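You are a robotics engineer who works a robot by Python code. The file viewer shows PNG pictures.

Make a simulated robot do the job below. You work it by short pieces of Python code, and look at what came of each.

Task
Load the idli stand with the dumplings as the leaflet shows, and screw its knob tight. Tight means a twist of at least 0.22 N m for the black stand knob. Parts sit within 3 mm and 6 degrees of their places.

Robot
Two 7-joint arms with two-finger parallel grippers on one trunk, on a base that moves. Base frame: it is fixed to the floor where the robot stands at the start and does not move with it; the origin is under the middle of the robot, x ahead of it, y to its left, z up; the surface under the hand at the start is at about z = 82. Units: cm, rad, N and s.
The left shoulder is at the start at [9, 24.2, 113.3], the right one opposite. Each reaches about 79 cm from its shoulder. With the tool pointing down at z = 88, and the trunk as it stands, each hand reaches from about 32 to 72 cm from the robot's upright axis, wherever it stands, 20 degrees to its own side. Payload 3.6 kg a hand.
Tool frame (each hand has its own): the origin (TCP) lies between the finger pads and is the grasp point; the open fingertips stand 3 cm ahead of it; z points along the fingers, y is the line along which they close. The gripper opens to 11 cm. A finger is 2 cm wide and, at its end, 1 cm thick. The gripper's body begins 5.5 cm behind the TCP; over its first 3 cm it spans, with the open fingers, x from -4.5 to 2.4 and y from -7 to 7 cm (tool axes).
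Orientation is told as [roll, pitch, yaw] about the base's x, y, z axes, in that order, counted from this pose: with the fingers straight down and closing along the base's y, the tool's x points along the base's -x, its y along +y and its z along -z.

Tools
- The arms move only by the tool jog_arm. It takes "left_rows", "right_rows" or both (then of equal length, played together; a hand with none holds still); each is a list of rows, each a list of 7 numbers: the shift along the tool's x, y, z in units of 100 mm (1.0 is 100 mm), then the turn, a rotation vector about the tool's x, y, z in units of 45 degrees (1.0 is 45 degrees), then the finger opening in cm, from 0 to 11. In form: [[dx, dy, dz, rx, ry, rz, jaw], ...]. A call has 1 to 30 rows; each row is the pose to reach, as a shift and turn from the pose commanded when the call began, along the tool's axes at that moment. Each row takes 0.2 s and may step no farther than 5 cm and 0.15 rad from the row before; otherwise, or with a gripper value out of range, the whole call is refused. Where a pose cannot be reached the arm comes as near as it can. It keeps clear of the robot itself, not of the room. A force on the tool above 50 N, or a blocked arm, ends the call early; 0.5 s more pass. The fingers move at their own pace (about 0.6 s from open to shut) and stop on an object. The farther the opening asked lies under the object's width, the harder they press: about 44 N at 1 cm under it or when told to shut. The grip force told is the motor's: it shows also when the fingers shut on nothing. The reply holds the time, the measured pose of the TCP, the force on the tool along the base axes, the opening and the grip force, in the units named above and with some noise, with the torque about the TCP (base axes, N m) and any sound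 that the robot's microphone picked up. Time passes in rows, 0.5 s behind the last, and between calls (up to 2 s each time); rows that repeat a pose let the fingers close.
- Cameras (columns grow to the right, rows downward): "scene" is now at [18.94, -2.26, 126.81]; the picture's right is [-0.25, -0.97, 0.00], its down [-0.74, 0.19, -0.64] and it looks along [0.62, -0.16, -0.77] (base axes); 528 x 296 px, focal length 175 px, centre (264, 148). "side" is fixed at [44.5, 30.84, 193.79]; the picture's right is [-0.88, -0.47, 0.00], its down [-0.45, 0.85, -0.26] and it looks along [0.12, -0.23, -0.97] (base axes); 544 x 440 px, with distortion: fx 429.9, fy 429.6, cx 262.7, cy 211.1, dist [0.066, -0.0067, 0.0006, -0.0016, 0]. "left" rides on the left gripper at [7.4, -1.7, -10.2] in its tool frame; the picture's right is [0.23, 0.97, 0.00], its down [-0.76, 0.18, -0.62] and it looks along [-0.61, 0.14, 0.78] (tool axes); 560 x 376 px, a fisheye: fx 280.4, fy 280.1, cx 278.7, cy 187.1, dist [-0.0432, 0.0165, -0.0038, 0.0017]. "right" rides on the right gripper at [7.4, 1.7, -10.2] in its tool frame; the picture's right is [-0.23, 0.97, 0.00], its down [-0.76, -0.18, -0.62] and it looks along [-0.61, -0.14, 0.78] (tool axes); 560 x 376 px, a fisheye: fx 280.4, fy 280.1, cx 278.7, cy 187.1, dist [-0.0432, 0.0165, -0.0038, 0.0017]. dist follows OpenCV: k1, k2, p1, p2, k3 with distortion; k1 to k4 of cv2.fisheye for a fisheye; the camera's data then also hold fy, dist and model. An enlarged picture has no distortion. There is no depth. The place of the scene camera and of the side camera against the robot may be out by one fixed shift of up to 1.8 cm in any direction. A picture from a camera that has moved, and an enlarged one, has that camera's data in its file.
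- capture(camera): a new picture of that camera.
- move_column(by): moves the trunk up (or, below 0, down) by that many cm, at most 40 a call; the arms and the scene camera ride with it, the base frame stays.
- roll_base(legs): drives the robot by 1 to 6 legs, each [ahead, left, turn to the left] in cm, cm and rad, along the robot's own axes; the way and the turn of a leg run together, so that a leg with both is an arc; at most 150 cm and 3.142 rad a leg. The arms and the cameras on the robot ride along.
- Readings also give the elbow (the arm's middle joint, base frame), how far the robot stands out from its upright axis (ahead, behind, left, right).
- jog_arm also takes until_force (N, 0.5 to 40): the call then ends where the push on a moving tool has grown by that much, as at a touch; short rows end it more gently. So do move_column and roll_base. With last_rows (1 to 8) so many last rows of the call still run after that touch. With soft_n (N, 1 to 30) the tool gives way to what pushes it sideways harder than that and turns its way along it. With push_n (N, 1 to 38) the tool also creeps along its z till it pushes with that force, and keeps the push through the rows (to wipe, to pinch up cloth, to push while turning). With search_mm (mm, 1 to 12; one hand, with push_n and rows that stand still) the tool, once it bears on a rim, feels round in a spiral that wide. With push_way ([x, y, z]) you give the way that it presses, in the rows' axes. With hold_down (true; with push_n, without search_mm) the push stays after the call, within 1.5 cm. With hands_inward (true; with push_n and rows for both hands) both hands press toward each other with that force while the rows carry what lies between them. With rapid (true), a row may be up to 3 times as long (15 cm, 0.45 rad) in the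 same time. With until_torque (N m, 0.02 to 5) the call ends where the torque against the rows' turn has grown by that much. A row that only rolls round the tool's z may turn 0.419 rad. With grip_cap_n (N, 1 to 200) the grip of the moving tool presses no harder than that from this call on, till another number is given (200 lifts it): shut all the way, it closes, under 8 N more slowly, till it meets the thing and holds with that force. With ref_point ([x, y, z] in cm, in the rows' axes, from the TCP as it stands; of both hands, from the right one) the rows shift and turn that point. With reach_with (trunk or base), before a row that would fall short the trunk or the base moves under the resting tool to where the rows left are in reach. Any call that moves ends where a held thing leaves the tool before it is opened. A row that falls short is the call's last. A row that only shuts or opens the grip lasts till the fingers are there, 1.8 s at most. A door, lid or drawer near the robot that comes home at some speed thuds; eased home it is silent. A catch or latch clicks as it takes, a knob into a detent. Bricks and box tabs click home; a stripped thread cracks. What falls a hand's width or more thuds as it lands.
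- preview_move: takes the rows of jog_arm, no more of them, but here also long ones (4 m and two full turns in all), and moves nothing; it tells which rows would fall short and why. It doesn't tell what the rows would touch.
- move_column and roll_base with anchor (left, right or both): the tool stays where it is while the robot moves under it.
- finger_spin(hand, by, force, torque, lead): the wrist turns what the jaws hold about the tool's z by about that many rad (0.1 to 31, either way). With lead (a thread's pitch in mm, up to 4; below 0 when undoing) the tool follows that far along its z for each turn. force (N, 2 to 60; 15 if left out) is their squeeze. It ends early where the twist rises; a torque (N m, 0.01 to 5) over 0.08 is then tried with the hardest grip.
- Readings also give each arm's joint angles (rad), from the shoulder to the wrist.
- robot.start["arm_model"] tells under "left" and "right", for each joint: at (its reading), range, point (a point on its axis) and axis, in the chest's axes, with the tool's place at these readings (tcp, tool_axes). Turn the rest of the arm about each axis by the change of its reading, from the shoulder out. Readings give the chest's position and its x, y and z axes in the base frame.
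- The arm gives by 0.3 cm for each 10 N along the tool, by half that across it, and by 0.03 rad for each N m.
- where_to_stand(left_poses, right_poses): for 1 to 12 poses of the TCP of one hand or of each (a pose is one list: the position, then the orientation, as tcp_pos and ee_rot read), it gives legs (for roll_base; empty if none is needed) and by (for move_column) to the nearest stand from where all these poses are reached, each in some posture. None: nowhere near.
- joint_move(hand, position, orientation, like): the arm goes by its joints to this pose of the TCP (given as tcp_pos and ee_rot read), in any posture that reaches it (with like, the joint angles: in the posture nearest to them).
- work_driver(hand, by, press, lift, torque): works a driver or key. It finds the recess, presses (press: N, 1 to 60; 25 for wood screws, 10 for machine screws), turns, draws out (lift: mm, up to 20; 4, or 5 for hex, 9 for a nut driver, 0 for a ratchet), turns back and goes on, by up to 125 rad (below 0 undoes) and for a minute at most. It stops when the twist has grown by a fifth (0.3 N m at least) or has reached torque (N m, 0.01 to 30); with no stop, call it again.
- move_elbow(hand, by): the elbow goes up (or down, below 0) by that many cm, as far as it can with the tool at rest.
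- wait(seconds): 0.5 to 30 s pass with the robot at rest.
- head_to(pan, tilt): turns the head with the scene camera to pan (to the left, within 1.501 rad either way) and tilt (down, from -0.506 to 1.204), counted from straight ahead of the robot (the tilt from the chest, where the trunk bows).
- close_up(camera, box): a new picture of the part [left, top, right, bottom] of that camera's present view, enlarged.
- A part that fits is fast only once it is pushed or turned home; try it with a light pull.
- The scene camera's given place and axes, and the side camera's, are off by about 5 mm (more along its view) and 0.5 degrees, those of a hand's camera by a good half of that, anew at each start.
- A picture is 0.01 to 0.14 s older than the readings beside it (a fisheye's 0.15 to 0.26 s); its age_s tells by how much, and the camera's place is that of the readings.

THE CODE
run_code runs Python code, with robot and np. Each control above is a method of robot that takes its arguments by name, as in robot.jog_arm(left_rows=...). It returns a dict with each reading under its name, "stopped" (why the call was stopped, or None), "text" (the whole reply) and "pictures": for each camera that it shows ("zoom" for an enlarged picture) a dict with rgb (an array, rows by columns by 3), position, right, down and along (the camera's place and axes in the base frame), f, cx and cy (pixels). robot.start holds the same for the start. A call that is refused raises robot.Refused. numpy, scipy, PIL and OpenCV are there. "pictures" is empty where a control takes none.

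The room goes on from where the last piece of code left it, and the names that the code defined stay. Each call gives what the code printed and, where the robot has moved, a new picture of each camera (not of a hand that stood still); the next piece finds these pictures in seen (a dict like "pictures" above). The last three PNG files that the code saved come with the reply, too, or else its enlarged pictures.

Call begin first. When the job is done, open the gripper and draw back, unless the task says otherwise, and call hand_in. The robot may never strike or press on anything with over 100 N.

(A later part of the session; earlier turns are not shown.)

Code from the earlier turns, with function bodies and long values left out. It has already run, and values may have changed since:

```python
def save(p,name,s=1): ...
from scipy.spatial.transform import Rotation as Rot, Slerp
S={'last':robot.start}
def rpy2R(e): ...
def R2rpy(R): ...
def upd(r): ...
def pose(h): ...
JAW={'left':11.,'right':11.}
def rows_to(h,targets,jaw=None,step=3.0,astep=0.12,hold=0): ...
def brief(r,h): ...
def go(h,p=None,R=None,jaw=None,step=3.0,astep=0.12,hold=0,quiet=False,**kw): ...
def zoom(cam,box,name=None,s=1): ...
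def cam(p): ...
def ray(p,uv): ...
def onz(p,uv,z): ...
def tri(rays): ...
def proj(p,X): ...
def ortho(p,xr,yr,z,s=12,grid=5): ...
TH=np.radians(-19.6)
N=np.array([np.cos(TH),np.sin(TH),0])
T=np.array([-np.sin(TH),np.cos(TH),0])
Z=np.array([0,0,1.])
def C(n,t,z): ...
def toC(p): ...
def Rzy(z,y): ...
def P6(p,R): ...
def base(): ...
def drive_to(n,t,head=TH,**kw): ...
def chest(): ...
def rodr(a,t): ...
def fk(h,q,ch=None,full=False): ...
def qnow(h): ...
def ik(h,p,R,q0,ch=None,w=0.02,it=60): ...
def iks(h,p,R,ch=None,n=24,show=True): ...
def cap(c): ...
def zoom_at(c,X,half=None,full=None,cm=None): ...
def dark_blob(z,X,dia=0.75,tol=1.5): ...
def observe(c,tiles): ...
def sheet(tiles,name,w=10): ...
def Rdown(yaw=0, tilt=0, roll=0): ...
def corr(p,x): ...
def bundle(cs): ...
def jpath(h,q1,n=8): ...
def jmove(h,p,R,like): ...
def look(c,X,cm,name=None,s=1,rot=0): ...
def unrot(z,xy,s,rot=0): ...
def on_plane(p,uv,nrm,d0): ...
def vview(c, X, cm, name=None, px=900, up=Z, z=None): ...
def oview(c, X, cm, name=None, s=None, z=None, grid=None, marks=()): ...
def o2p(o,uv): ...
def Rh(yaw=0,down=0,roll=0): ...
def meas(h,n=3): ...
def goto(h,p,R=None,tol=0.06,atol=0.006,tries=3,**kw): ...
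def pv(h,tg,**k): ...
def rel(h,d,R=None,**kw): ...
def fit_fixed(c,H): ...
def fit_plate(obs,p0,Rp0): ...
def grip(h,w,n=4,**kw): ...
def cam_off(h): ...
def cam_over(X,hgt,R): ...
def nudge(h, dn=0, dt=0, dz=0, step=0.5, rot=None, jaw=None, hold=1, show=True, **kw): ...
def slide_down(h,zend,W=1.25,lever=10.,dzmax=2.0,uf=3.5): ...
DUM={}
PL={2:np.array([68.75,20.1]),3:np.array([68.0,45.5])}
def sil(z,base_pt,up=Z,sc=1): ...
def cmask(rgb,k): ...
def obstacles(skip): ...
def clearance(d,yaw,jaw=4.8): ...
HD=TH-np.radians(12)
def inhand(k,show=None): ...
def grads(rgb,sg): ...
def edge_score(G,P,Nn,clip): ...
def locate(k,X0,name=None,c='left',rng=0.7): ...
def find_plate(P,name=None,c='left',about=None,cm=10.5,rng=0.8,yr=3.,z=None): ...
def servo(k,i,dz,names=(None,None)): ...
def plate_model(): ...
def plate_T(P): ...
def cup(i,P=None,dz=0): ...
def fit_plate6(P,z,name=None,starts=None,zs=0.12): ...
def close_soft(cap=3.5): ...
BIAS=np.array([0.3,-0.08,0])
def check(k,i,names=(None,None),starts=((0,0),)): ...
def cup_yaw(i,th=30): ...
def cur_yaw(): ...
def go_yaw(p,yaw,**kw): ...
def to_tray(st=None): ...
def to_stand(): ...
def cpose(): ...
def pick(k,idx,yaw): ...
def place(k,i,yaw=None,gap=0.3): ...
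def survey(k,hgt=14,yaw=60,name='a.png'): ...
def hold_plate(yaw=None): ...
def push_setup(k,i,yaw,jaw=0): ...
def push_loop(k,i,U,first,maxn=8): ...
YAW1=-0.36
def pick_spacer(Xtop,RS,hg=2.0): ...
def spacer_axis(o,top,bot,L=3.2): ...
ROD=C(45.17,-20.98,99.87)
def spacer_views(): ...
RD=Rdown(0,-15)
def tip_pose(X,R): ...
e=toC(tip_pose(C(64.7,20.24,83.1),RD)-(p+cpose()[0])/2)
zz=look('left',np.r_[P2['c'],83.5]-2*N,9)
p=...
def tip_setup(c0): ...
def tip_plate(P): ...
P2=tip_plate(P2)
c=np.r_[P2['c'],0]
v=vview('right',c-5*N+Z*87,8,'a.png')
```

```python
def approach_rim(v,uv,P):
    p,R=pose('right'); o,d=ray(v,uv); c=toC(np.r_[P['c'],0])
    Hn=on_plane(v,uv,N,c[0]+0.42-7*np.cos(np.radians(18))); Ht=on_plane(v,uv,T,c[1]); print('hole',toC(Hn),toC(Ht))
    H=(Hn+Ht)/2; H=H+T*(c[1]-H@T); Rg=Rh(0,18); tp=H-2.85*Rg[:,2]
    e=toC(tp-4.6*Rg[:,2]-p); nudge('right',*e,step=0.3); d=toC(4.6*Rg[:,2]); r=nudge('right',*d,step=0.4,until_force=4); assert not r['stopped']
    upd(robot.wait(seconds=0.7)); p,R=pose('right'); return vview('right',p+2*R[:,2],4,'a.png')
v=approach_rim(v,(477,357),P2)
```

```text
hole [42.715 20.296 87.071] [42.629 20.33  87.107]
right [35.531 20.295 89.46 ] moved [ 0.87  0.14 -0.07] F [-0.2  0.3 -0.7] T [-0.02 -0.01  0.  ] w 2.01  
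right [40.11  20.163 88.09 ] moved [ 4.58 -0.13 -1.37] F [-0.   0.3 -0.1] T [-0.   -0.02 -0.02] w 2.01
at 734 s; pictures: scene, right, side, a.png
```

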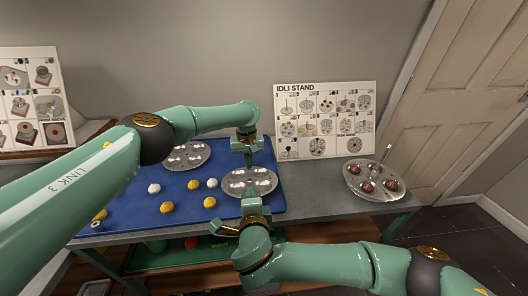

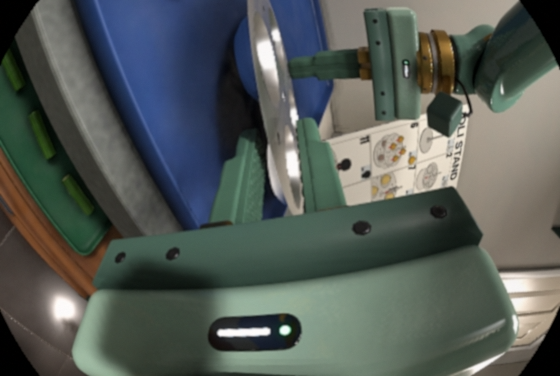

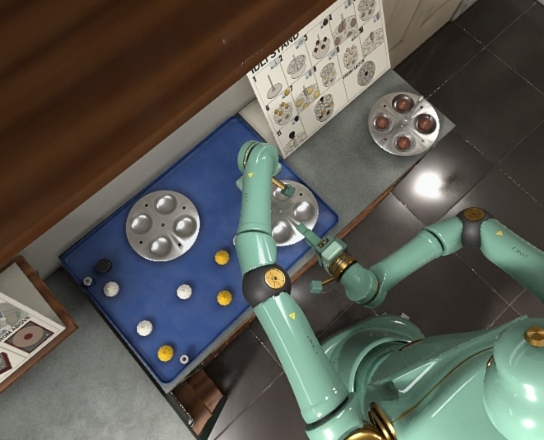

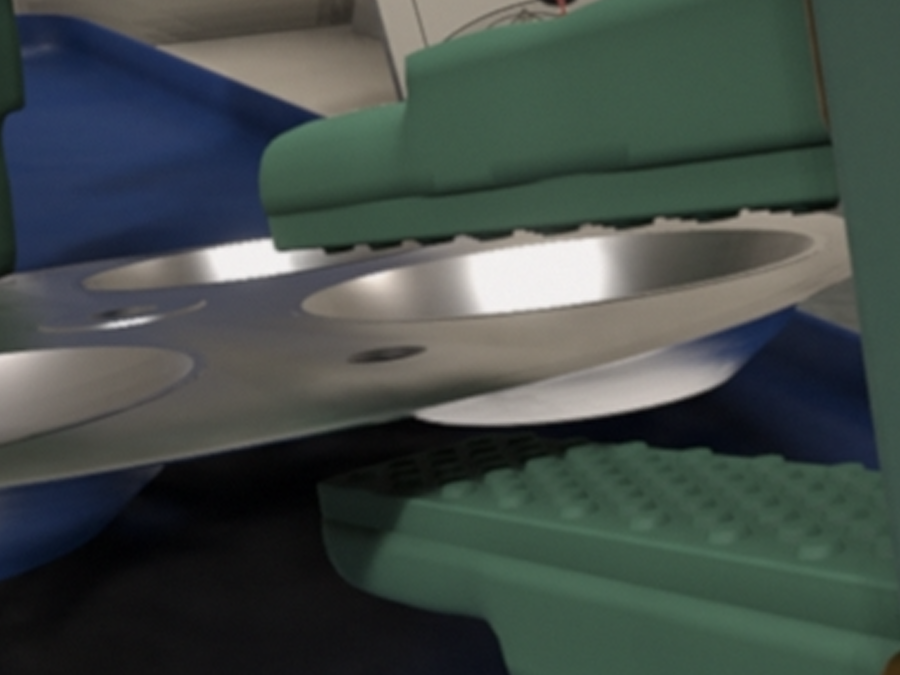

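```python
def pinch_lift(dtilt,dz=0):
    nudge('right',0,0,2.8*np.radians(dtilt)+dz,rot=[0,dtilt,0])
    grip('right',0.8,3); r=grip('right',0,6); print('left F',r['left_wrist_force']); assert 0.15<r['right_grip_width']<0.4
    nudge('left',0,0,3,step=0.5,show=False); go('left',C(56,22,102),Rdown(0),quiet=True); go('left',C(45,42,112),Rdown(0),jaw=8,grip_cap_n=200,quiet=True)
    nudge('right',0,0,3.5,step=0.5)
    go('right',C(39.5,20.3,95),Rh(0,0),step=1,astep=0.04,quiet=True); meas('right'); print(toC(S['F']),toC(S['T']))
pinch_lift(-2.5,-0.03); del PL[2]
go('left',C(42,48,116),Rdown(0),quiet=True)
go('right',C(39,18,106),Rh(0,0),step=1.5,quiet=True)
for yw in (45,-45):
  R=Rh(yw,0)
  for st in ((-14,-10,-12),(-14,0,-12),(-14,-10,0),(-12,0,-25)):
    b=base(); cp,cR=chest(); dR=Rot.from_euler('z',TH+np.radians(st[2])-b[2]).as_matrix(); ch=(C(st[0],st[1],0)+dR@(cp-np.r_[b[:2],0]),dR@cR)
    out=[]
    for zz in (104,90.4):
        q,e,m=ik('right',np.r_[ROD[:2],zz]-9.9*R[:,2],R,qnow('right'),ch); out.append((q.round(2),round(e,2),round(m,2)))
    print(yw,st,*out)
```

```text
right [39.972 20.104 87.94 ] moved [-0.12 -0.08 -0.16] F [-0.4  0.7  0. ] T [-0.01 -0.    0.01] w 2.01  
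right pos [44.43, 5.51, 87.9] rot [1.304, -0.006, -1.91] F [0.5, 0.1, 0.2] T [0.01, -0.01, -0.01] w 0.78 gf 0.0 stop None
    right joints allow a turn about the tool's z of: [2.793, -1.396]
right pos [44.42, 5.58, 87.95] rot [1.298, -0.002, -1.915] F [0.5, -1.3, -0.6] T [0.16, 0.1, -0.11] w 0.28 gf 44.4 stop None
    right joints allow a turn about the tool's z of: [2.793, -1.396]
left F [-1.3, 1.0, 3.6]
right [39.861 20.149 91.36 ] moved [ 0.07 -0.03  3.52] F [-0.7  0.1 -1.5] T [ 0.02  0.11 -0.02] w 0.28  
[ 0.24   0.616 -0.7  ] [-0.002  0.134 -0.017]
45 (-14, -10, -12) (array([ 1.56,  0.92, -1.67,  2.01, -1.08, -0.25, -2.14]), np.float64(0.0), 0.5) (array([ 1.28,  0.8 , -1.72,  1.76, -1.69, -0.47, -1.64]), np.float64(0.0), 0.75)
45 (-14, 0, -12) (array([ 0.72,  0.83, -0.48,  1.89, -1.38,  0.59, -2.57]), np.float64(0.0), 0.43) (array([ 1.4 ,  0.95, -1.85,  1.64, -2.05, -0.67, -1.08]), np.float64(0.0), 0.72)
45 (-14, -10, 0) (array([ 1.5 ,  1.27, -1.64,  2.2 , -1.02, -0.32, -2.2 ]), np.float64(0.0), 0.31) (array([ 1.19,  1.11, -1.69,  1.94, -1.54, -0.59, -1.77]), np.float64(0.0), 0.58)
45 (-12, 0, -25) (array([ 0.96,  0.58, -0.75,  1.74, -1.39,  0.65, -2.63]), np.float64(0.0), 0.37) (array([ 1.48,  0.63, -1.94,  1.48, -2.09, -0.69, -0.97]), np.float64(0.0), 0.63)
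-45 (-14, -10, -12) (array([ 1.03, -0.38, -1.21,  1.35,  0.05, -2.61, -2.46]), np.float64(0.0), 0.02) (array([ 0.88, -0.36, -1.35,  1.05, -0.04, -2.44, -2.21]), np.float64(0.0), 0.04)
-45 (-14, 0, -12) (array([ 1.  , -0.08, -1.15,  1.69,  0.06, -2.56, -2.59]), np.float64(0.0), 0.3) (array([ 0.84, -0.05, -1.28,  1.43, -0.11, -2.36, -2.36]), np.float64(0.0), 0.35)
-45 (-14, -10, 0) (array([ 0.89, -0.21, -1.02,  1.6 , -0.18, -2.61, -2.63]), np.float64(0.0), 0.19) (array([ 0.72, -0.17, -1.09,  1.33, -0.29, -2.44, -2.37]), np.float64(0.0), 0.23)
-45 (-12, 0, -25) (array([ 1.11, -0.27, -1.35,  1.53,  0.21, -2.54, -2.47]), np.float64(0.0), 0.13) (array([ 0.93, -0.25, -1.49,  1.26, -0.01, -2.3 , -2.31]), np.float64(0.0), 0.15)
at 752 s; pictures: scene, right, left, side
```

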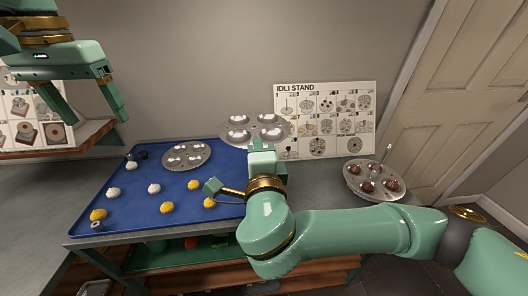

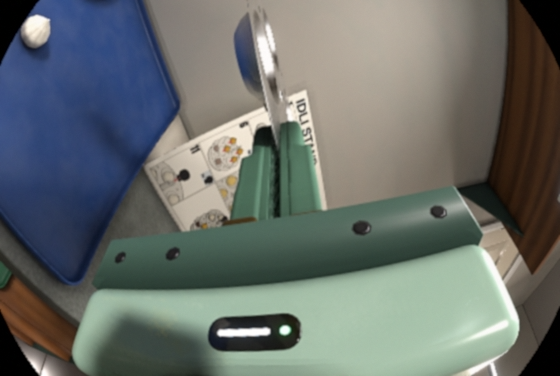

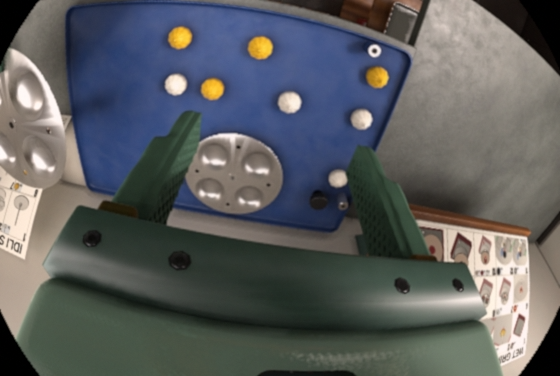

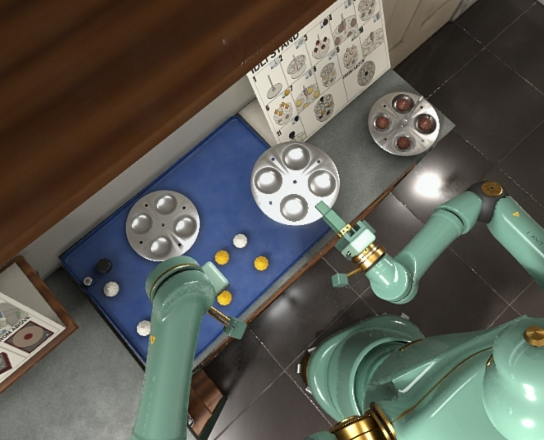

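```python
drive_to(-14,-10,HD); upd(robot.head_to(pan=0.0,tilt=0.65))
RG=Rh(45+YAW1,0)
pv('right',[(ROD-9.9*RG[:,2]+Z*5.5,RG),(np.r_[ROD[:2],90.4]-9.9*RG[:,2],RG),(np.r_[ROD[:2],90.4]-15*RG[:,2],RG)])
go('right',ROD-9.9*RG[:,2]+Z*5.5,RG,step=1.5,astep=0.06); go('right',ROD-9.9*RG[:,2]+Z*3.5,RG,step=1,until_force=3)
RL=Rdown(75,12); tl=cam_over(ROD,19,RL)
go_yaw(C(45,-3,118),75); go('left',tl+Z*3,RL,quiet=True); go('left',tl,RL,jaw=8); upd(robot.wait(seconds=0.7))
def hole_view(P=None):
    p,R=meas('right',1); o2=oview('left',np.r_[ROD[:2],p[2]+0.15],1.5,'b.png'); print('cam',toC(o2['cam']['position']),'tcp',toC(p)); return o2
p,R=pose('right'); zz=look('left',np.r_[ROD[:2],p[2]],10); Q=fit_plate6({'c':ROD[:2],'z':p[2]+0.05,'yaw':45},zz,'a.png',starts=((0,0),))
o2=hole_view(); print(qnow('right'))
```

```text
base [-13.858 -10.656] -0.555 None
13 every row is in reach
right pos [26.59, -39.0, 105.31] rot [1.568, -0.002, -1.131] F [-0.5, 0.9, -1.1] T [-0.02, 0.13, 0.01] w 0.28 gf 43.7 stop None
    right joints allow a turn about the tool's z of: [6.283, -1.396]
right pos [26.5, -39.27, 103.37] rot [1.57, -0.002, -1.133] F [0.0, -0.1, -1.6] T [-0.06, 0.11, 0.0] w 0.28 gf 44.1 stop None
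    right joints allow a turn about the tool's z of: [6.283, -1.396]
left pos [37.33, -29.95, 108.02] rot [-0.005, 0.21, 0.956] F [0.8, 0.2, -0.1] T [-0.02, -0.03, -0.03] w 8.04 gf 0.0 stop None
    left joints allow a turn about the tool's z of: [6.283, -0.349]
plate [ 45.03 -21.05 103.35] tilt 0.0 0.7 yaw 44.08 score 0.63
cam [ 45.49  -20.847 118.718] tcp [ 38.093 -28.1   103.41 ]
[ 1.408  0.902 -1.496  2.018 -0.817 -0.185 -2.51 ]
at 767 s; pictures: scene, right, left, side, a.png, b.png
```

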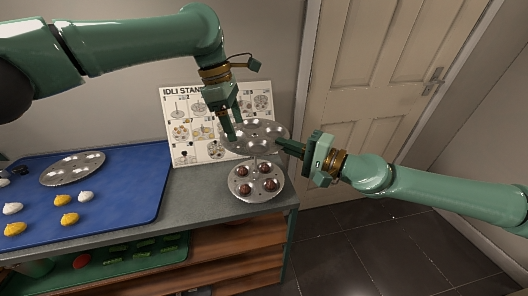

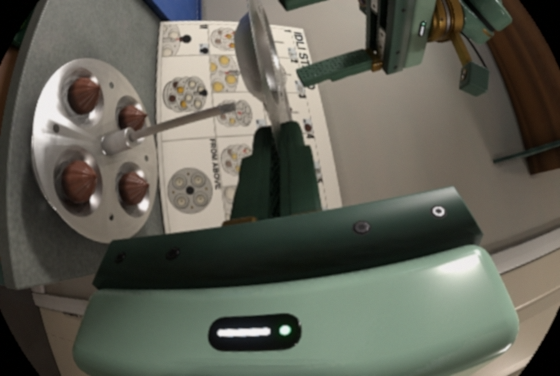

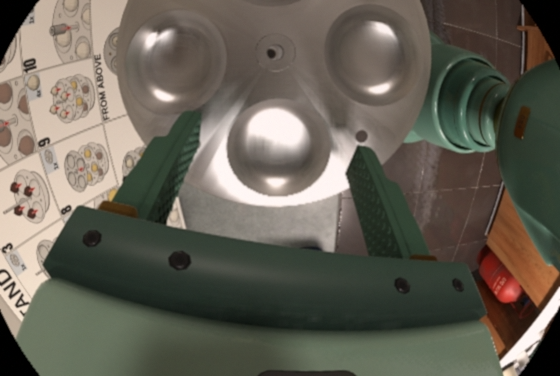

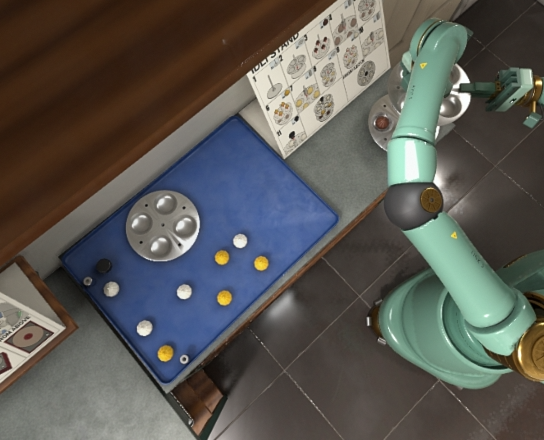

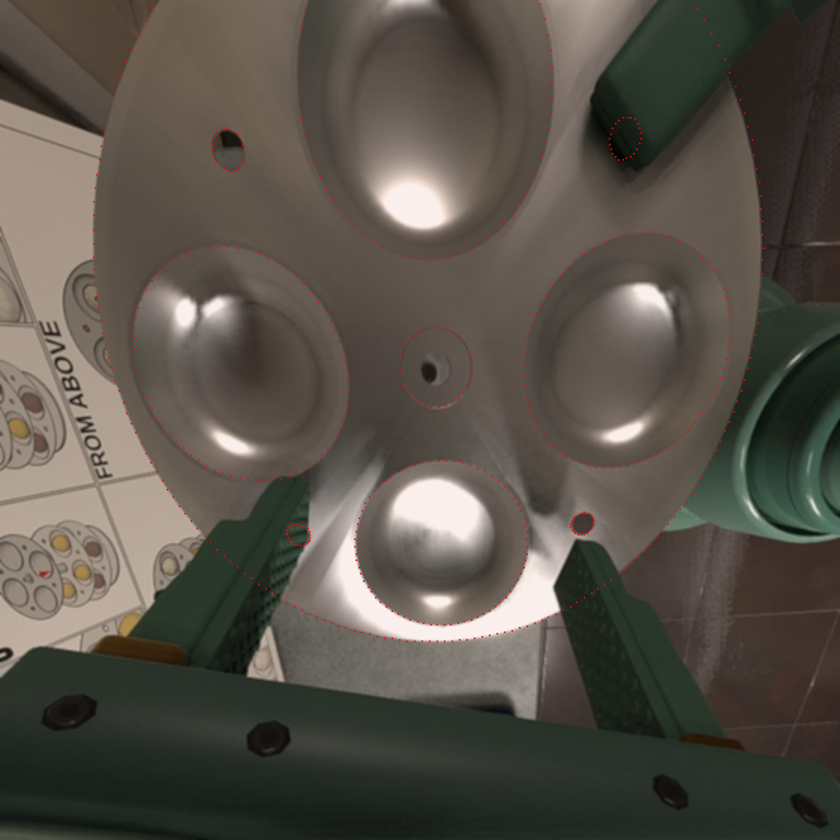

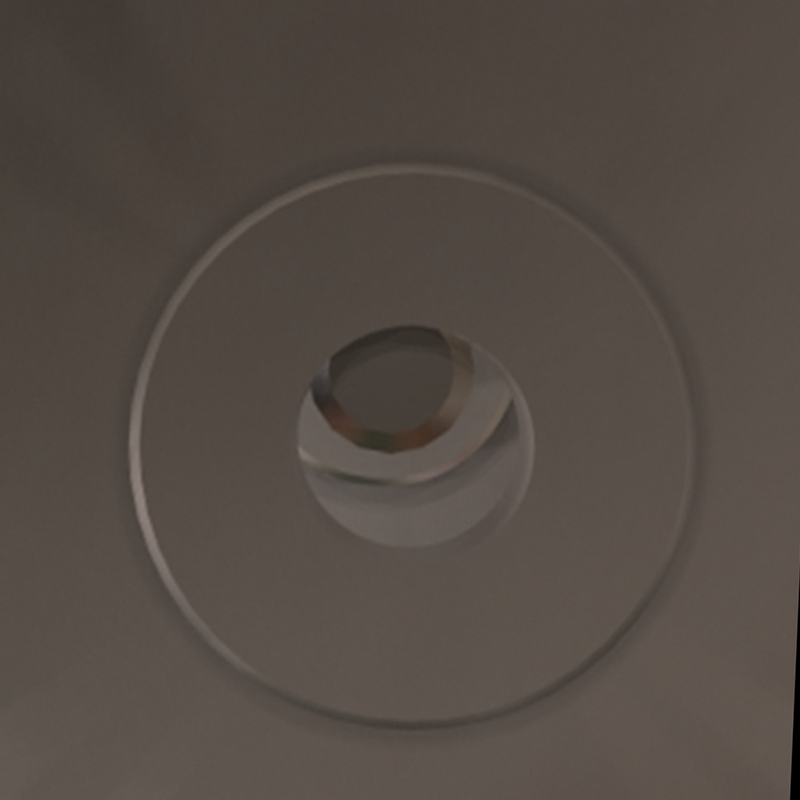

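```python
nudge('right',0.24+0.07,0.058-0.07,-1.7,rot=[0,0,0.55],step=0.3,until_force=3); o2=hole_view(); vview('right',ROD+Z*0.5,2.5,'a.png');
```

```text
right [ 38.339 -28.044 101.6  ] moved [ 0.25  0.06 -1.81] F [-0.1  0.2 -1.9] T [-0.09  0.08  0.05] w 0.28  
cam [ 45.489 -20.847 118.718] tcp [ 38.354 -28.028 101.6  ]
at 769 s; pictures: scene, right, side, b.png, a.png
```

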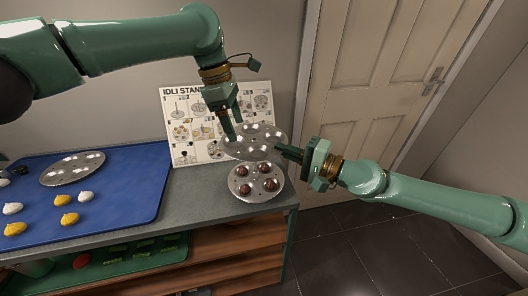

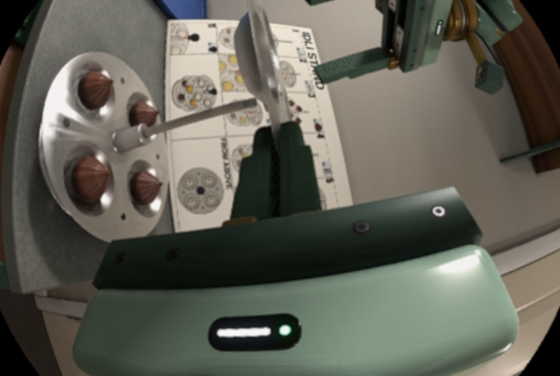

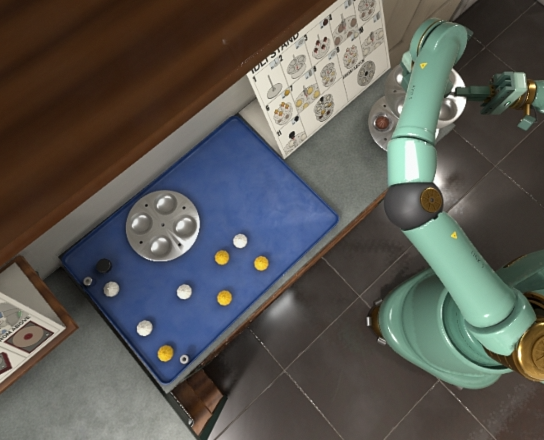

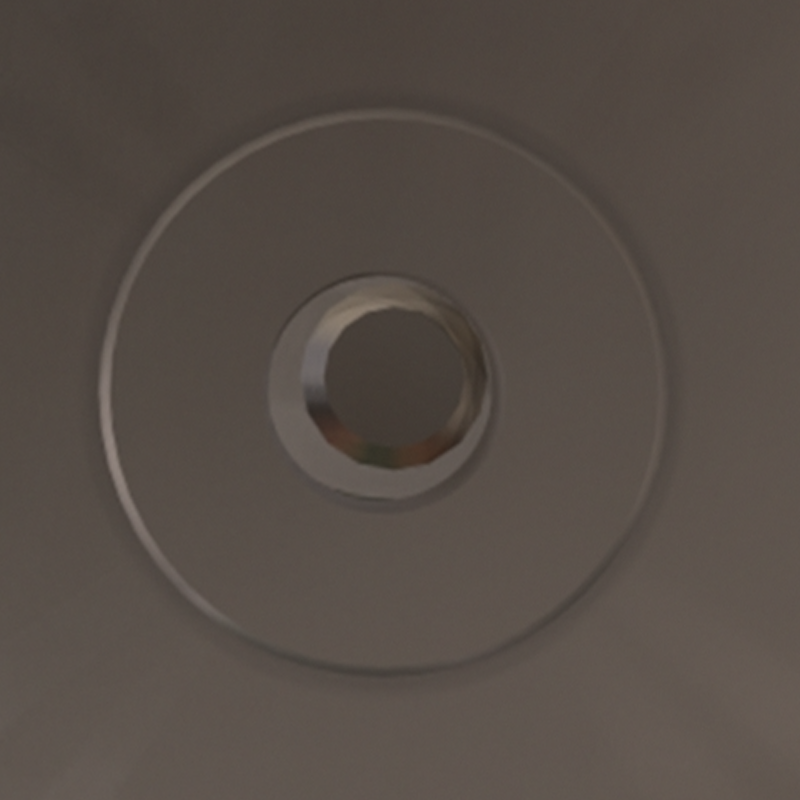

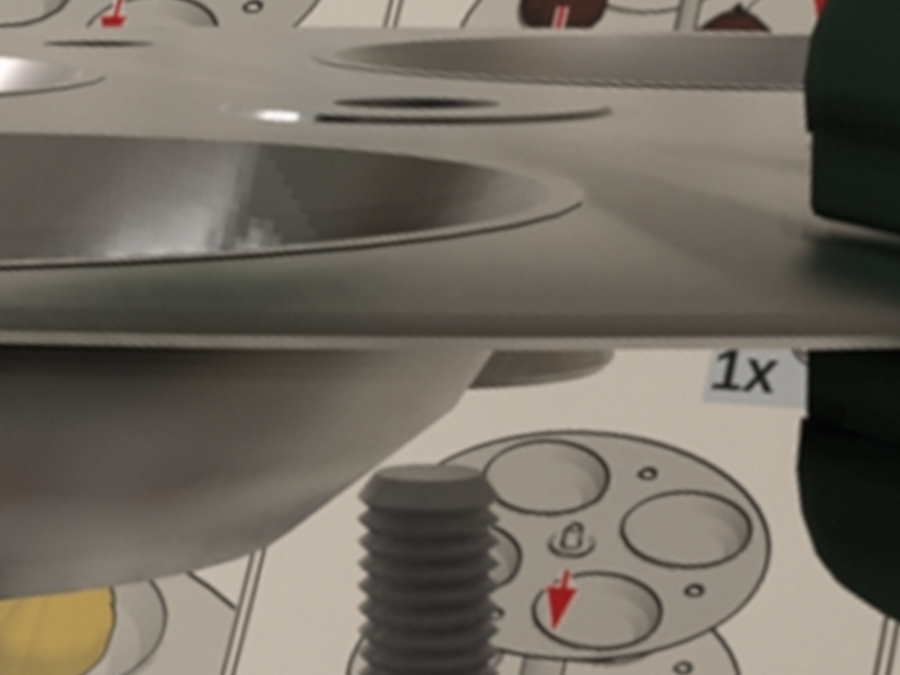

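```python
nudge('right',0.035,-0.055,-0.2)
r=nudge('right',0,0,-2.2,step=0.12,until_force=3)
if not r['stopped']:
    print(slide_down('right',91.0)); vview('right',np.r_[ROD[:2],89.5],7,'a.png')
o2=hole_view()
```

```text
right [ 38.496 -28.009 101.47 ] moved [ 0.14  0.02 -0.13] F [ 0.7  0.4 -1.4] T [-0.07  0.09 -0.03] w 0.28  
right [ 38.565 -28.112  99.71 ] moved [ 0.07 -0.1  -1.76] F [-0.1  0.5  0. ] T [-0.09  0.1  -0.04] w 0.28 stopped in row 18 (right hand): the force on the tool changed by as much as was asked; the commanded pose now lies on the row's line, as far along as the tool got 
cam [ 45.498 -20.812 118.718] tcp [ 38.553 -28.138  99.71 ]
at 774 s; pictures: scene, right, side, b.png
```

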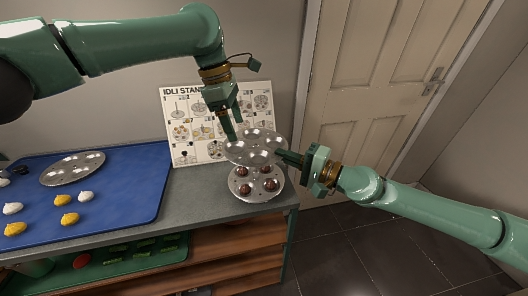

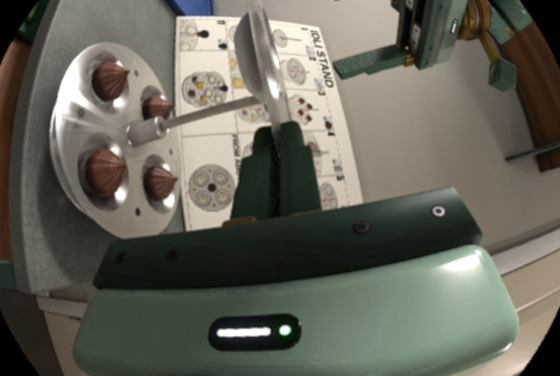

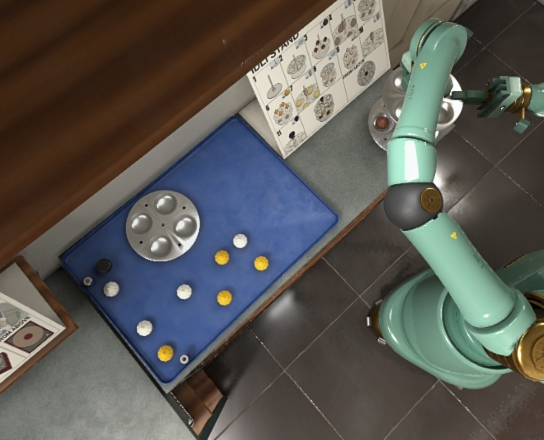

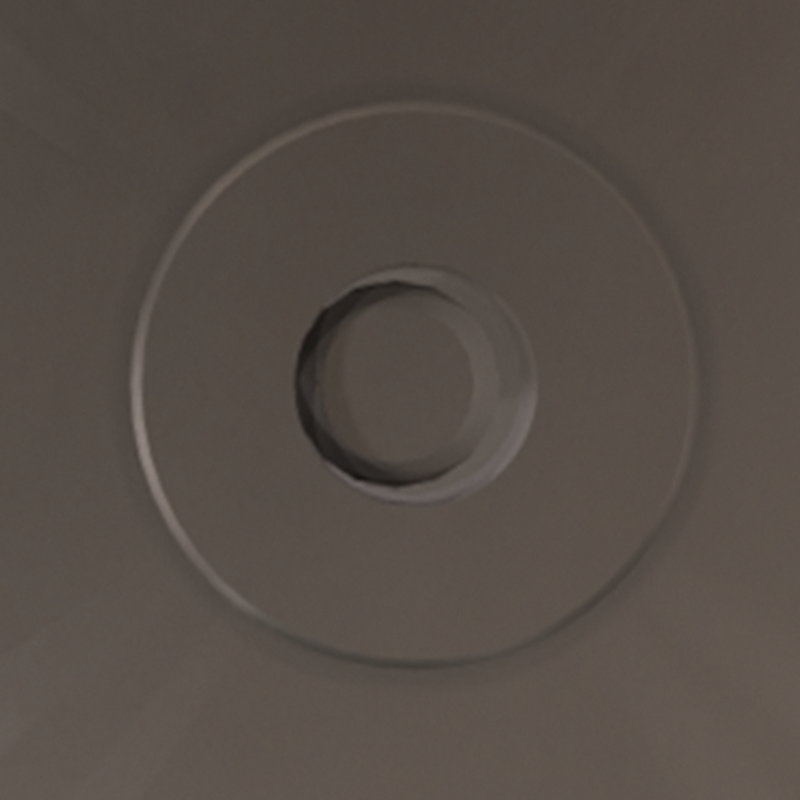

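```python
nudge('right',0,0.07,0)
print(slide_down('right',91.0)); vview('right',np.r_[ROD[:2],89.5],7,'a.png');
```

```text
right [ 38.408 -28.179  99.76 ] moved [-0.14 -0.04  0.05] F [-0.9  0.3 -1.6] T [-0.11  0.09  0.03] w 0.28  
right [ 38.404 -27.957  97.61 ] moved [ 0.01  0.23 -2.12] F [-0.4  0.3 -1.3] T [-0.11  0.1  -0.02] w 0.28  
right [ 38.385 -27.996  95.83 ] moved [-0.02 -0.04 -1.8 ] F [ 0.4 -0.6 -2.5] T [-0.12  0.1  -0.03] w 0.28  
right [ 38.458 -27.991  93.65 ] moved [ 0.07 -0.01 -2.19] F [ 0.4  0.4 -1.3] T [-0.09  0.1  -0.03] w 0.28  
right [ 38.459 -28.054  91.81 ] moved [-0.01 -0.07 -1.85] F [-2.1  0.1 -1.5] T [-0.08  0.07  0.12] w 0.28  
right [ 38.559 -27.976  91.08 ] moved [ 0.09  0.07 -0.74] F [-1.   0.1 -1. ] T [-0.07  0.08  0.02] w 0.28  
right [ 38.492 -28.117  90.88 ] moved [-0.06 -0.15 -0.22] F [-0.1 -0.3 -1.6] T [-0.05  0.09  0.04] w 0.28  
False
at 795 s; pictures: scene, right, side, a.png
```

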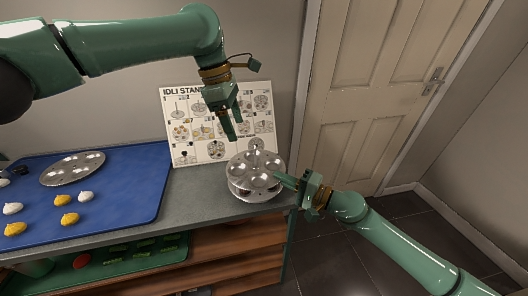

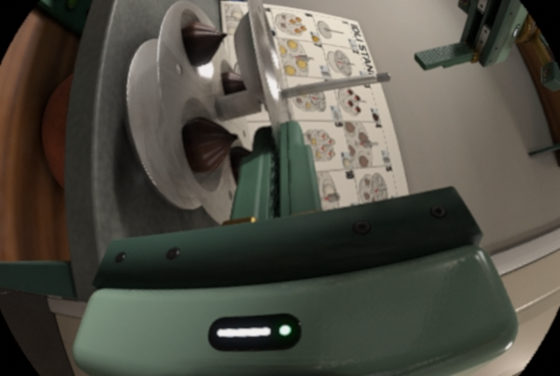

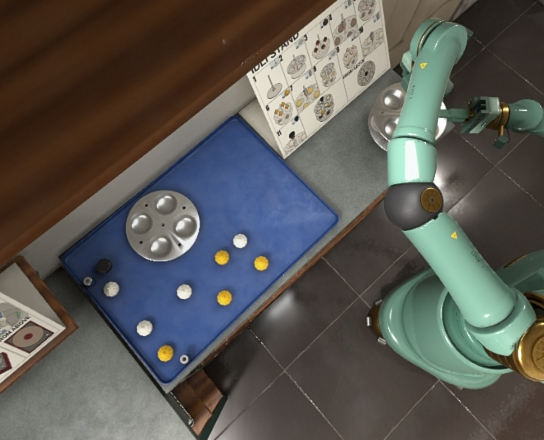

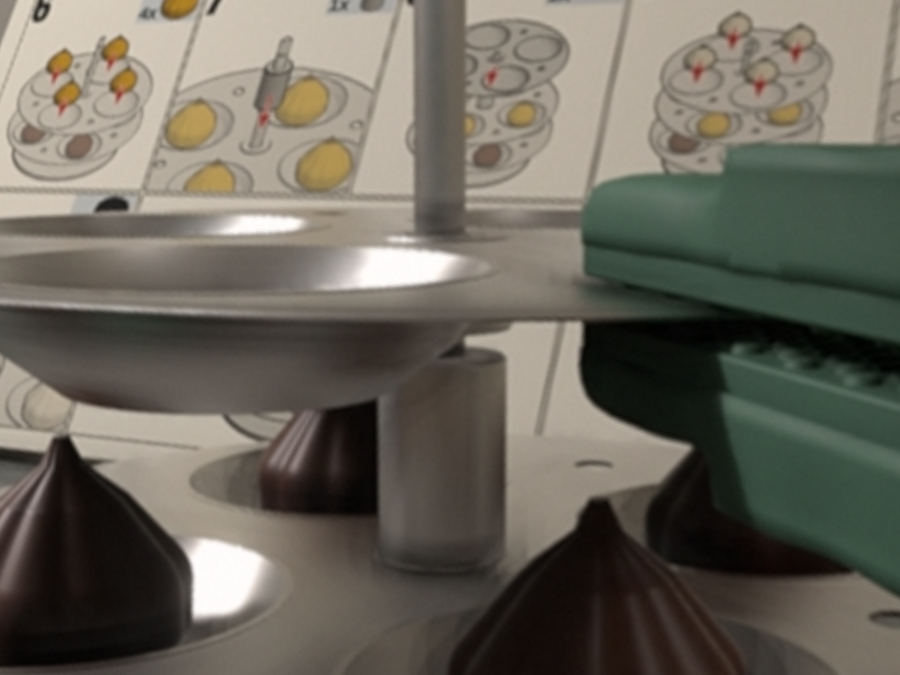

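```python
def seat_release(zc):
    r=nudge('right',0,0,-0.8,step=0.04,until_force=2)
    p,R=meas('right'); print(toC(p),toC(S['F']),toC(S['T'])); vview('right',np.r_[ROD[:2],zc-1],7,'a.png')
    assert r['stopped'] and abs(p[2]-zc)<0.25
    grip('right',1.0,5); d=toC(-5*R[:,2]); nudge('right',d[0],d[1],0,step=0.4,until_force=4); upd(robot.wait(seconds=0.7))
seat_release(90.4)
PLATE={'c':ROD[:2].copy(),'z':90.45,'yaw':44.6}
zz=look('left',np.r_[ROD[:2],90.45],10); Q=fit_plate6(PLATE,zz,'b.png',starts=((0,0),)); PLATE['yaw']=Q['yaw']
```

```text
right [ 38.582 -28.042  90.42 ] moved [ 0.09  0.07 -0.46] F [-0.2 -0.2 -0.3] T [-0.06  0.03  0.03] w 0.28 stopped in row 16 (right hand): the force on the tool changed by as much as was asked; the commanded pose now lies on the row's line, as far along as the tool got 
[ 38.582 -28.042  90.43 ] [ 0.072  0.096 -0.633] [-0.043  0.041  0.037]
right pos [26.9, -39.34, 90.37] rot [1.577, 0.006, -1.123] F [-0.1, -0.2, 0.7] T [0.03, -0.02, 0.01] w 0.98 gf 0.1 stop None
    right joints allow a turn about the tool's z of: [6.283, -0.175]
right [ 34.89  -31.714  90.39 ] moved [-3.65 -3.68  0.02] F [0.1 0.6 0.3] T [ 0.   -0.04  0.01] w 0.98  
plate [ 45.18 -20.94  90.42] tilt 0.3 -0.1 yaw 44.71 score 0.70
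at 805 s; pictures: scene, right, side, a.png, b.png
```

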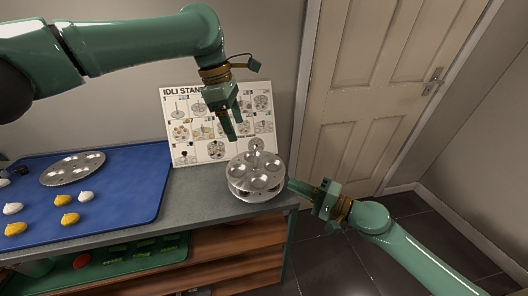

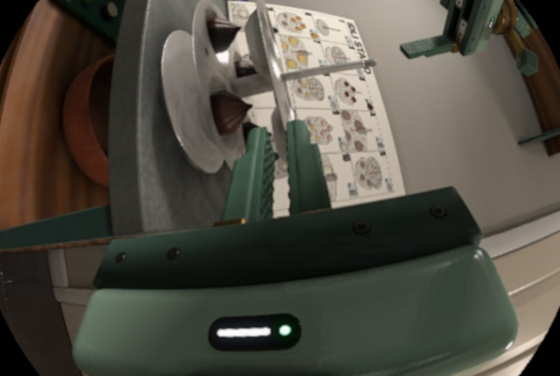

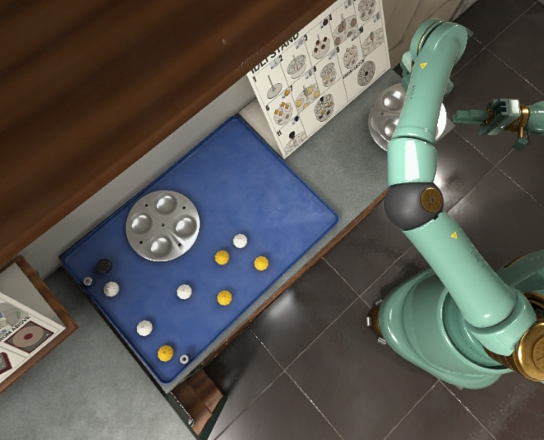

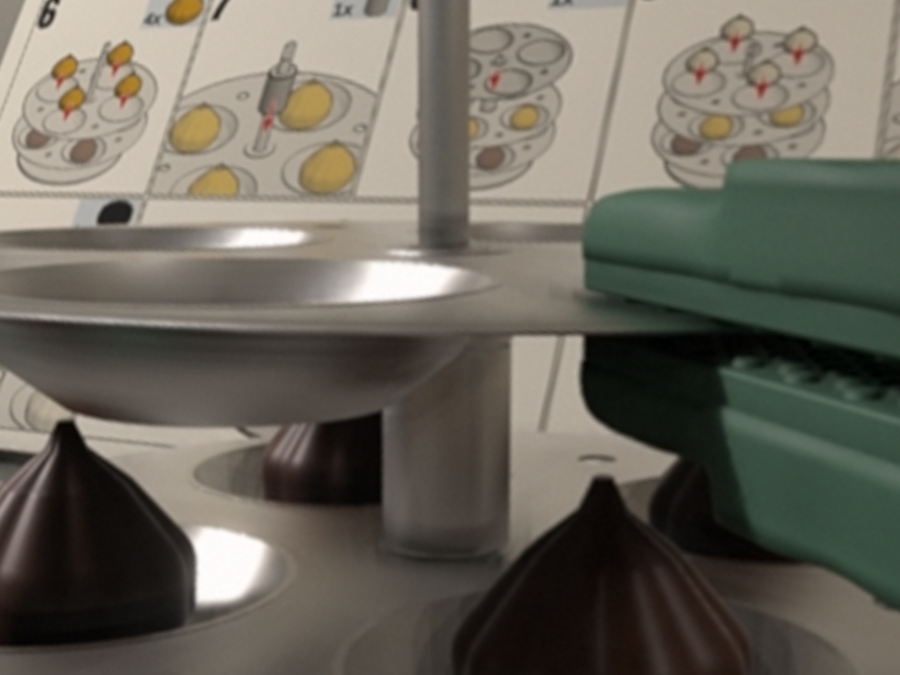

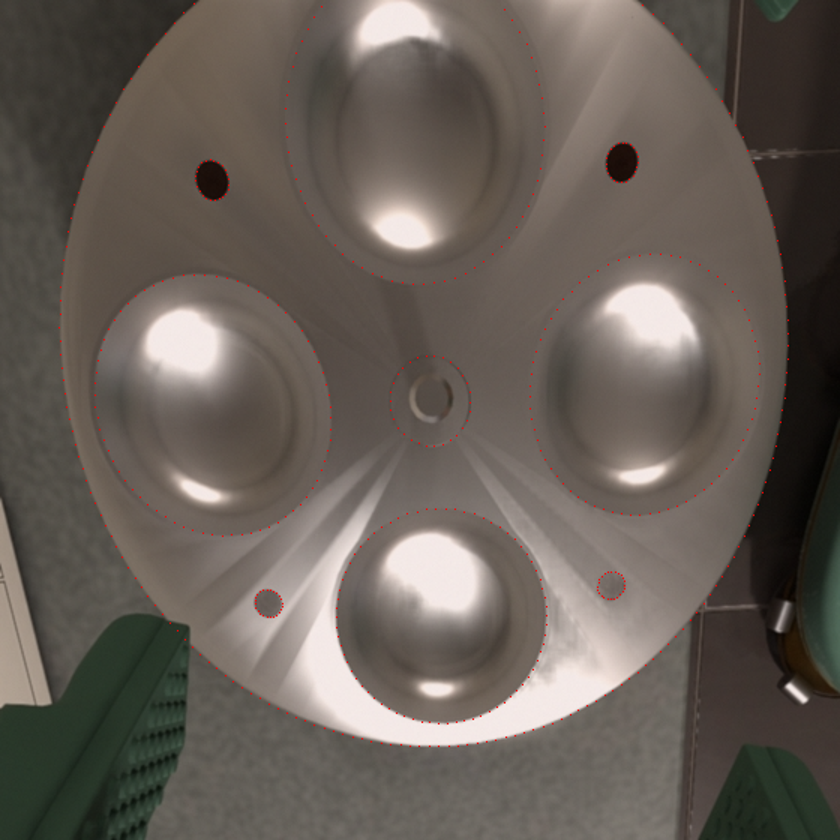

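```python
def cup_yaw(i,th=30):
    a=PLATE['yaw']+45+90*i; return (a+th+262)%360-262
def cur_yaw(): return (np.degrees(R2rpy(pose('left')[1])[2]-TH)+262)%360-262
go('right',C(29,-38,93),Rh(30,0),quiet=True); RPARK=(C(26,-38,96),Rh(0,0)); go('right',*RPARK)
go('left',C(42,-8,112),Rdown(60),quiet=True)
print([round(cup_yaw(i)) for i in range(4)]); OFF={}
for d in DUM['yellow']: print(d,{y:round(float(clearance(d,y)),1) for y in(-90,-60,-30,0,30,60)})
to_tray(); pick('yellow',1,-30); to_stand(); place('yellow',2)
```

```text
right pos [11.75, -44.31, 95.92] rot [1.573, -0.002, -1.913] F [-0.1, 0.8, -0.8] T [0.02, 0.01, -0.02] w 0.98 gf 0.0 stop None
    right joints allow a turn about the tool's z of: [4.712, -1.047]
[-240, -150, -60, 30]
[51.083 39.719] {-90: 3.9, -60: 2.7, -30: 1.1, 0: 1.0, 30: 1.0, 60: 2.5}
[43.135 33.301] {-90: 2.1, -60: 2.1, -30: 3.0, 0: 4.6, 30: 3.0, 60: 2.1}
[42.961 45.957] {-90: 2.0, -60: 1.9, -30: 2.8, 0: 4.4, 30: 2.8, 60: 1.9}
[42.692 64.937] {-90: 0.9, -60: 0.5, -30: 0.5, 0: 1.2, 30: 1.1, 60: 1.6}
base [-7.468 33.761] -0.548 None
located yellow [42.917 33.194 82.15 ] score 0.94
located yellow [43.04  32.967 82.15 ] score 0.84
left [43.274 33.041 85.94 ] moved [ 0.06  0.06 -1.2 ] F [ 0.3 -1.1  0.1] T [0.01 0.01 0.04] w 4.83  
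grip 3.46 6.0 [-0.323  0.31   1.   ]
base [ -9.977 -18.127] -0.547 None
plate [ 45.09 -20.9   90.44] tilt 0.4 0.2 yaw 44.62 score 0.51
located yellow [ 44.844 -26.488  91.944] score 0.61
  off [ 0.21 -0.11] in hand [ 0.23 -0.03  3.88] tips over rim 2.39
plate [ 45.12 -20.87  90.31] tilt 0.1 0.1 yaw 44.71 score 0.50
located yellow [ 45.115 -26.577  89.994] score 0.60
  off [-0.02  0.  ] in hand [ 0.23 -0.05  3.88] tips over rim 0.52
left [ 45.072 -26.772  93.75 ] moved [-0.25 -0.04 -0.2 ] F [ 0.2  0.8 -0.5] T [0.01 0.04 0.04] w 3.46  
plate [ 45.13 -20.92  90.48] tilt 0.9 0.3 yaw 44.88 score 0.54
located yellow [ 45.11  -26.617  89.143] score 0.85
  RESULT cup 2 off [-0.   -0.01]
at 856 s; pictures: scene, right, left, side, a.png
```

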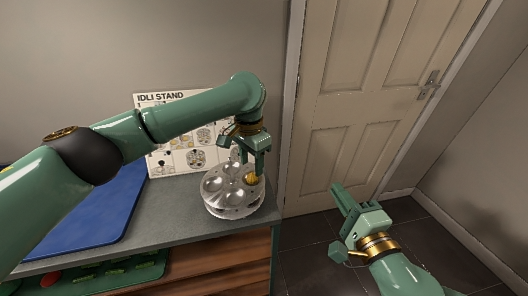

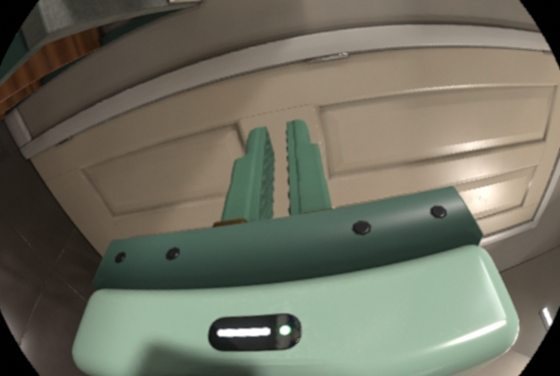

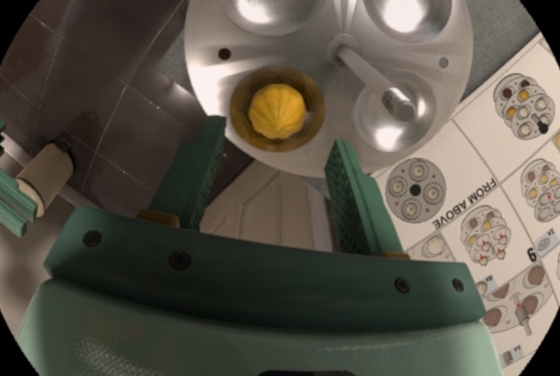

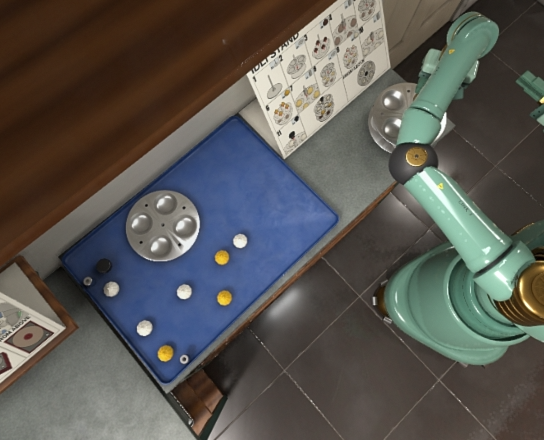

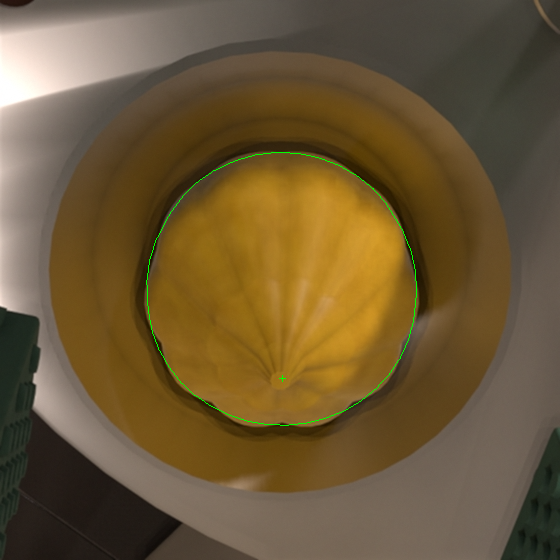

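```python
to_tray(); pick('yellow',2,0); to_stand(); place('yellow',0)
```

```text
base [-7.462 33.954] -0.542 None
located yellow [42.824 45.642 82.15 ] score 0.92
located yellow [42.942 45.778 82.15 ] score 0.83
left [43.056 45.754 86.22 ] moved [-0.    0.21 -1.26] F [-0.4  0.3 -0.6] T [-0.02 -0.01 -0.03] w 4.75  
grip 3.46 5.9 [ 0.645 -0.619 -0.2  ]
base [ -9.783 -19.3  ] -0.547 None
plate [ 45.28 -21.02  90.4 ] tilt -0.3 -0.2 yaw 44.67 score 0.52
located yellow [ 45.406 -15.611  91.741] score 0.62
  off [-0.09  0.29] in hand [ 0.19 -0.09  4.04] tips over rim 2.42
plate [ 45.25 -20.98  90.52] tilt 0.6 -0.3 yaw 44.80 score 0.52
located yellow [ 45.243 -15.246  90.301] score 0.56
  off [ 0.02 -0.03] in hand [ 0.23 -0.09  4.04] tips over rim 0.77
left [ 45.06 -15.29  93.75] moved [-0.08 -0.18 -0.41] F [-0.5 -0.4 -0.3] T [ 0.01  0.04 -0.03] w 3.46  
plate [ 45.1  -21.    90.49] tilt 0.4 0.3 yaw 44.75 score 0.56
located yellow [ 45.087 -15.301  89.28 ] score 0.81
  RESULT cup 0 off [-0.03 -0.01]
at 908 s; pictures: scene, right, left, side, a.png
```

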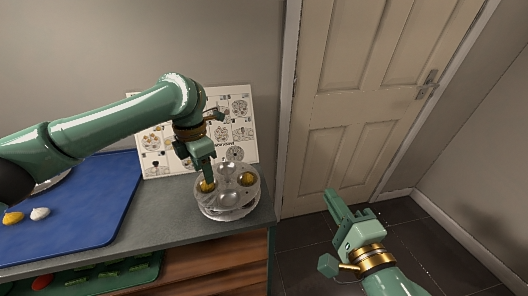

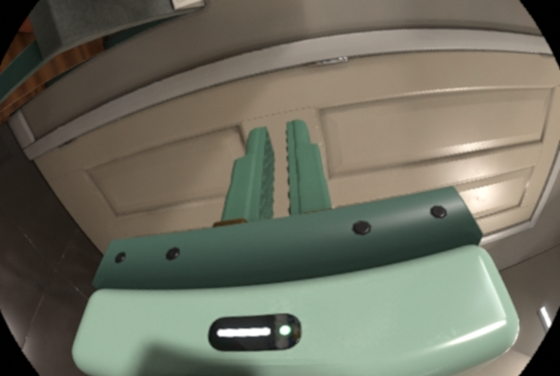

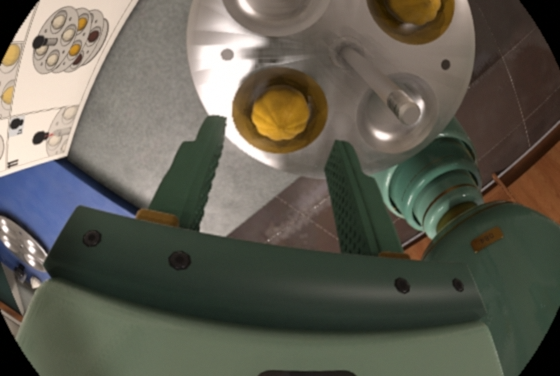

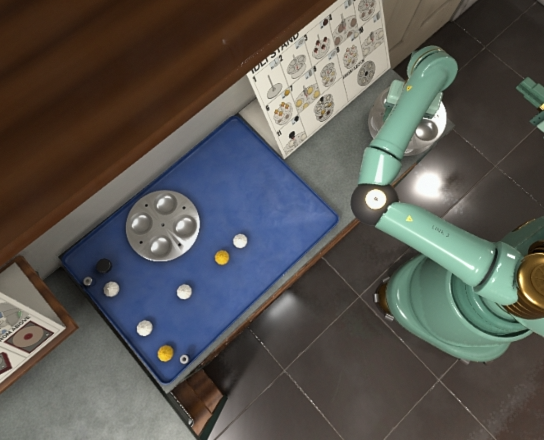

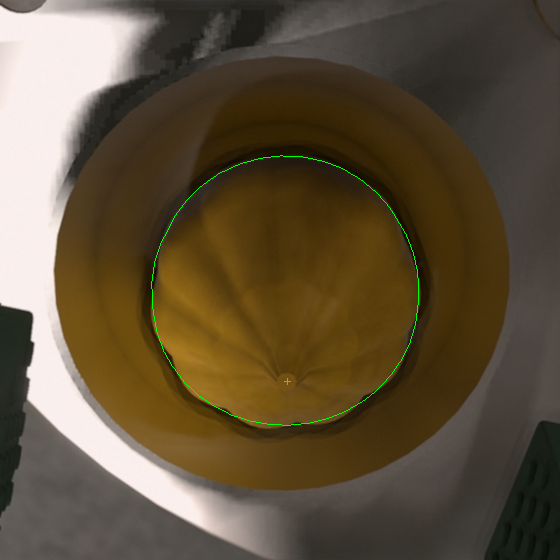

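```python
to_tray(); pick('yellow',0,-70); to_stand(); place('yellow',3)
```

```text
base [-6.575 33.071] -0.559 None
located yellow [50.965 39.6   82.15 ] score 0.92
located yellow [50.921 39.663 82.15 ] score 0.89
left [50.922 39.405 86.42 ] moved [-0.21 -0.35 -0.81] F [-0.  -0.2  0.1] T [ 0.01 -0.03  0.01] w 4.75  
grip 3.38 5.0 [0.377 0.134 1.4  ]
base [ -9.906 -17.284] -0.549 None
plate [ 45.12 -21.04  90.47] tilt 0.0 0.9 yaw 44.72 score 0.60
located yellow [ 50.657 -21.194  91.834] score 0.61
  off [0.17 0.13] in hand [ 0.12 -0.02  4.18] tips over rim 2.60
plate [ 45.21 -21.06  90.55] tilt 0.0 1.1 yaw 44.59 score 0.56
located yellow [ 50.829 -20.995  90.094] score 0.64
  off [ 0.08 -0.11] in hand [ 0.12 -0.02  4.18] tips over rim 0.76
left [ 50.909 -20.925  93.86 ] moved [-0.02 -0.03 -0.24] F [ 0.2 -0.3  0.2] T [-0.01 -0.01 -0.01] w 3.38  
plate [ 45.11 -20.93  90.48] tilt -0.1 1.3 yaw 44.71 score 0.63
located yellow [ 50.836 -20.89   89.103] score 0.74
  RESULT cup 3 off [0.06 0.07]
at 961 s; pictures: scene, right, left, side, a.png
```

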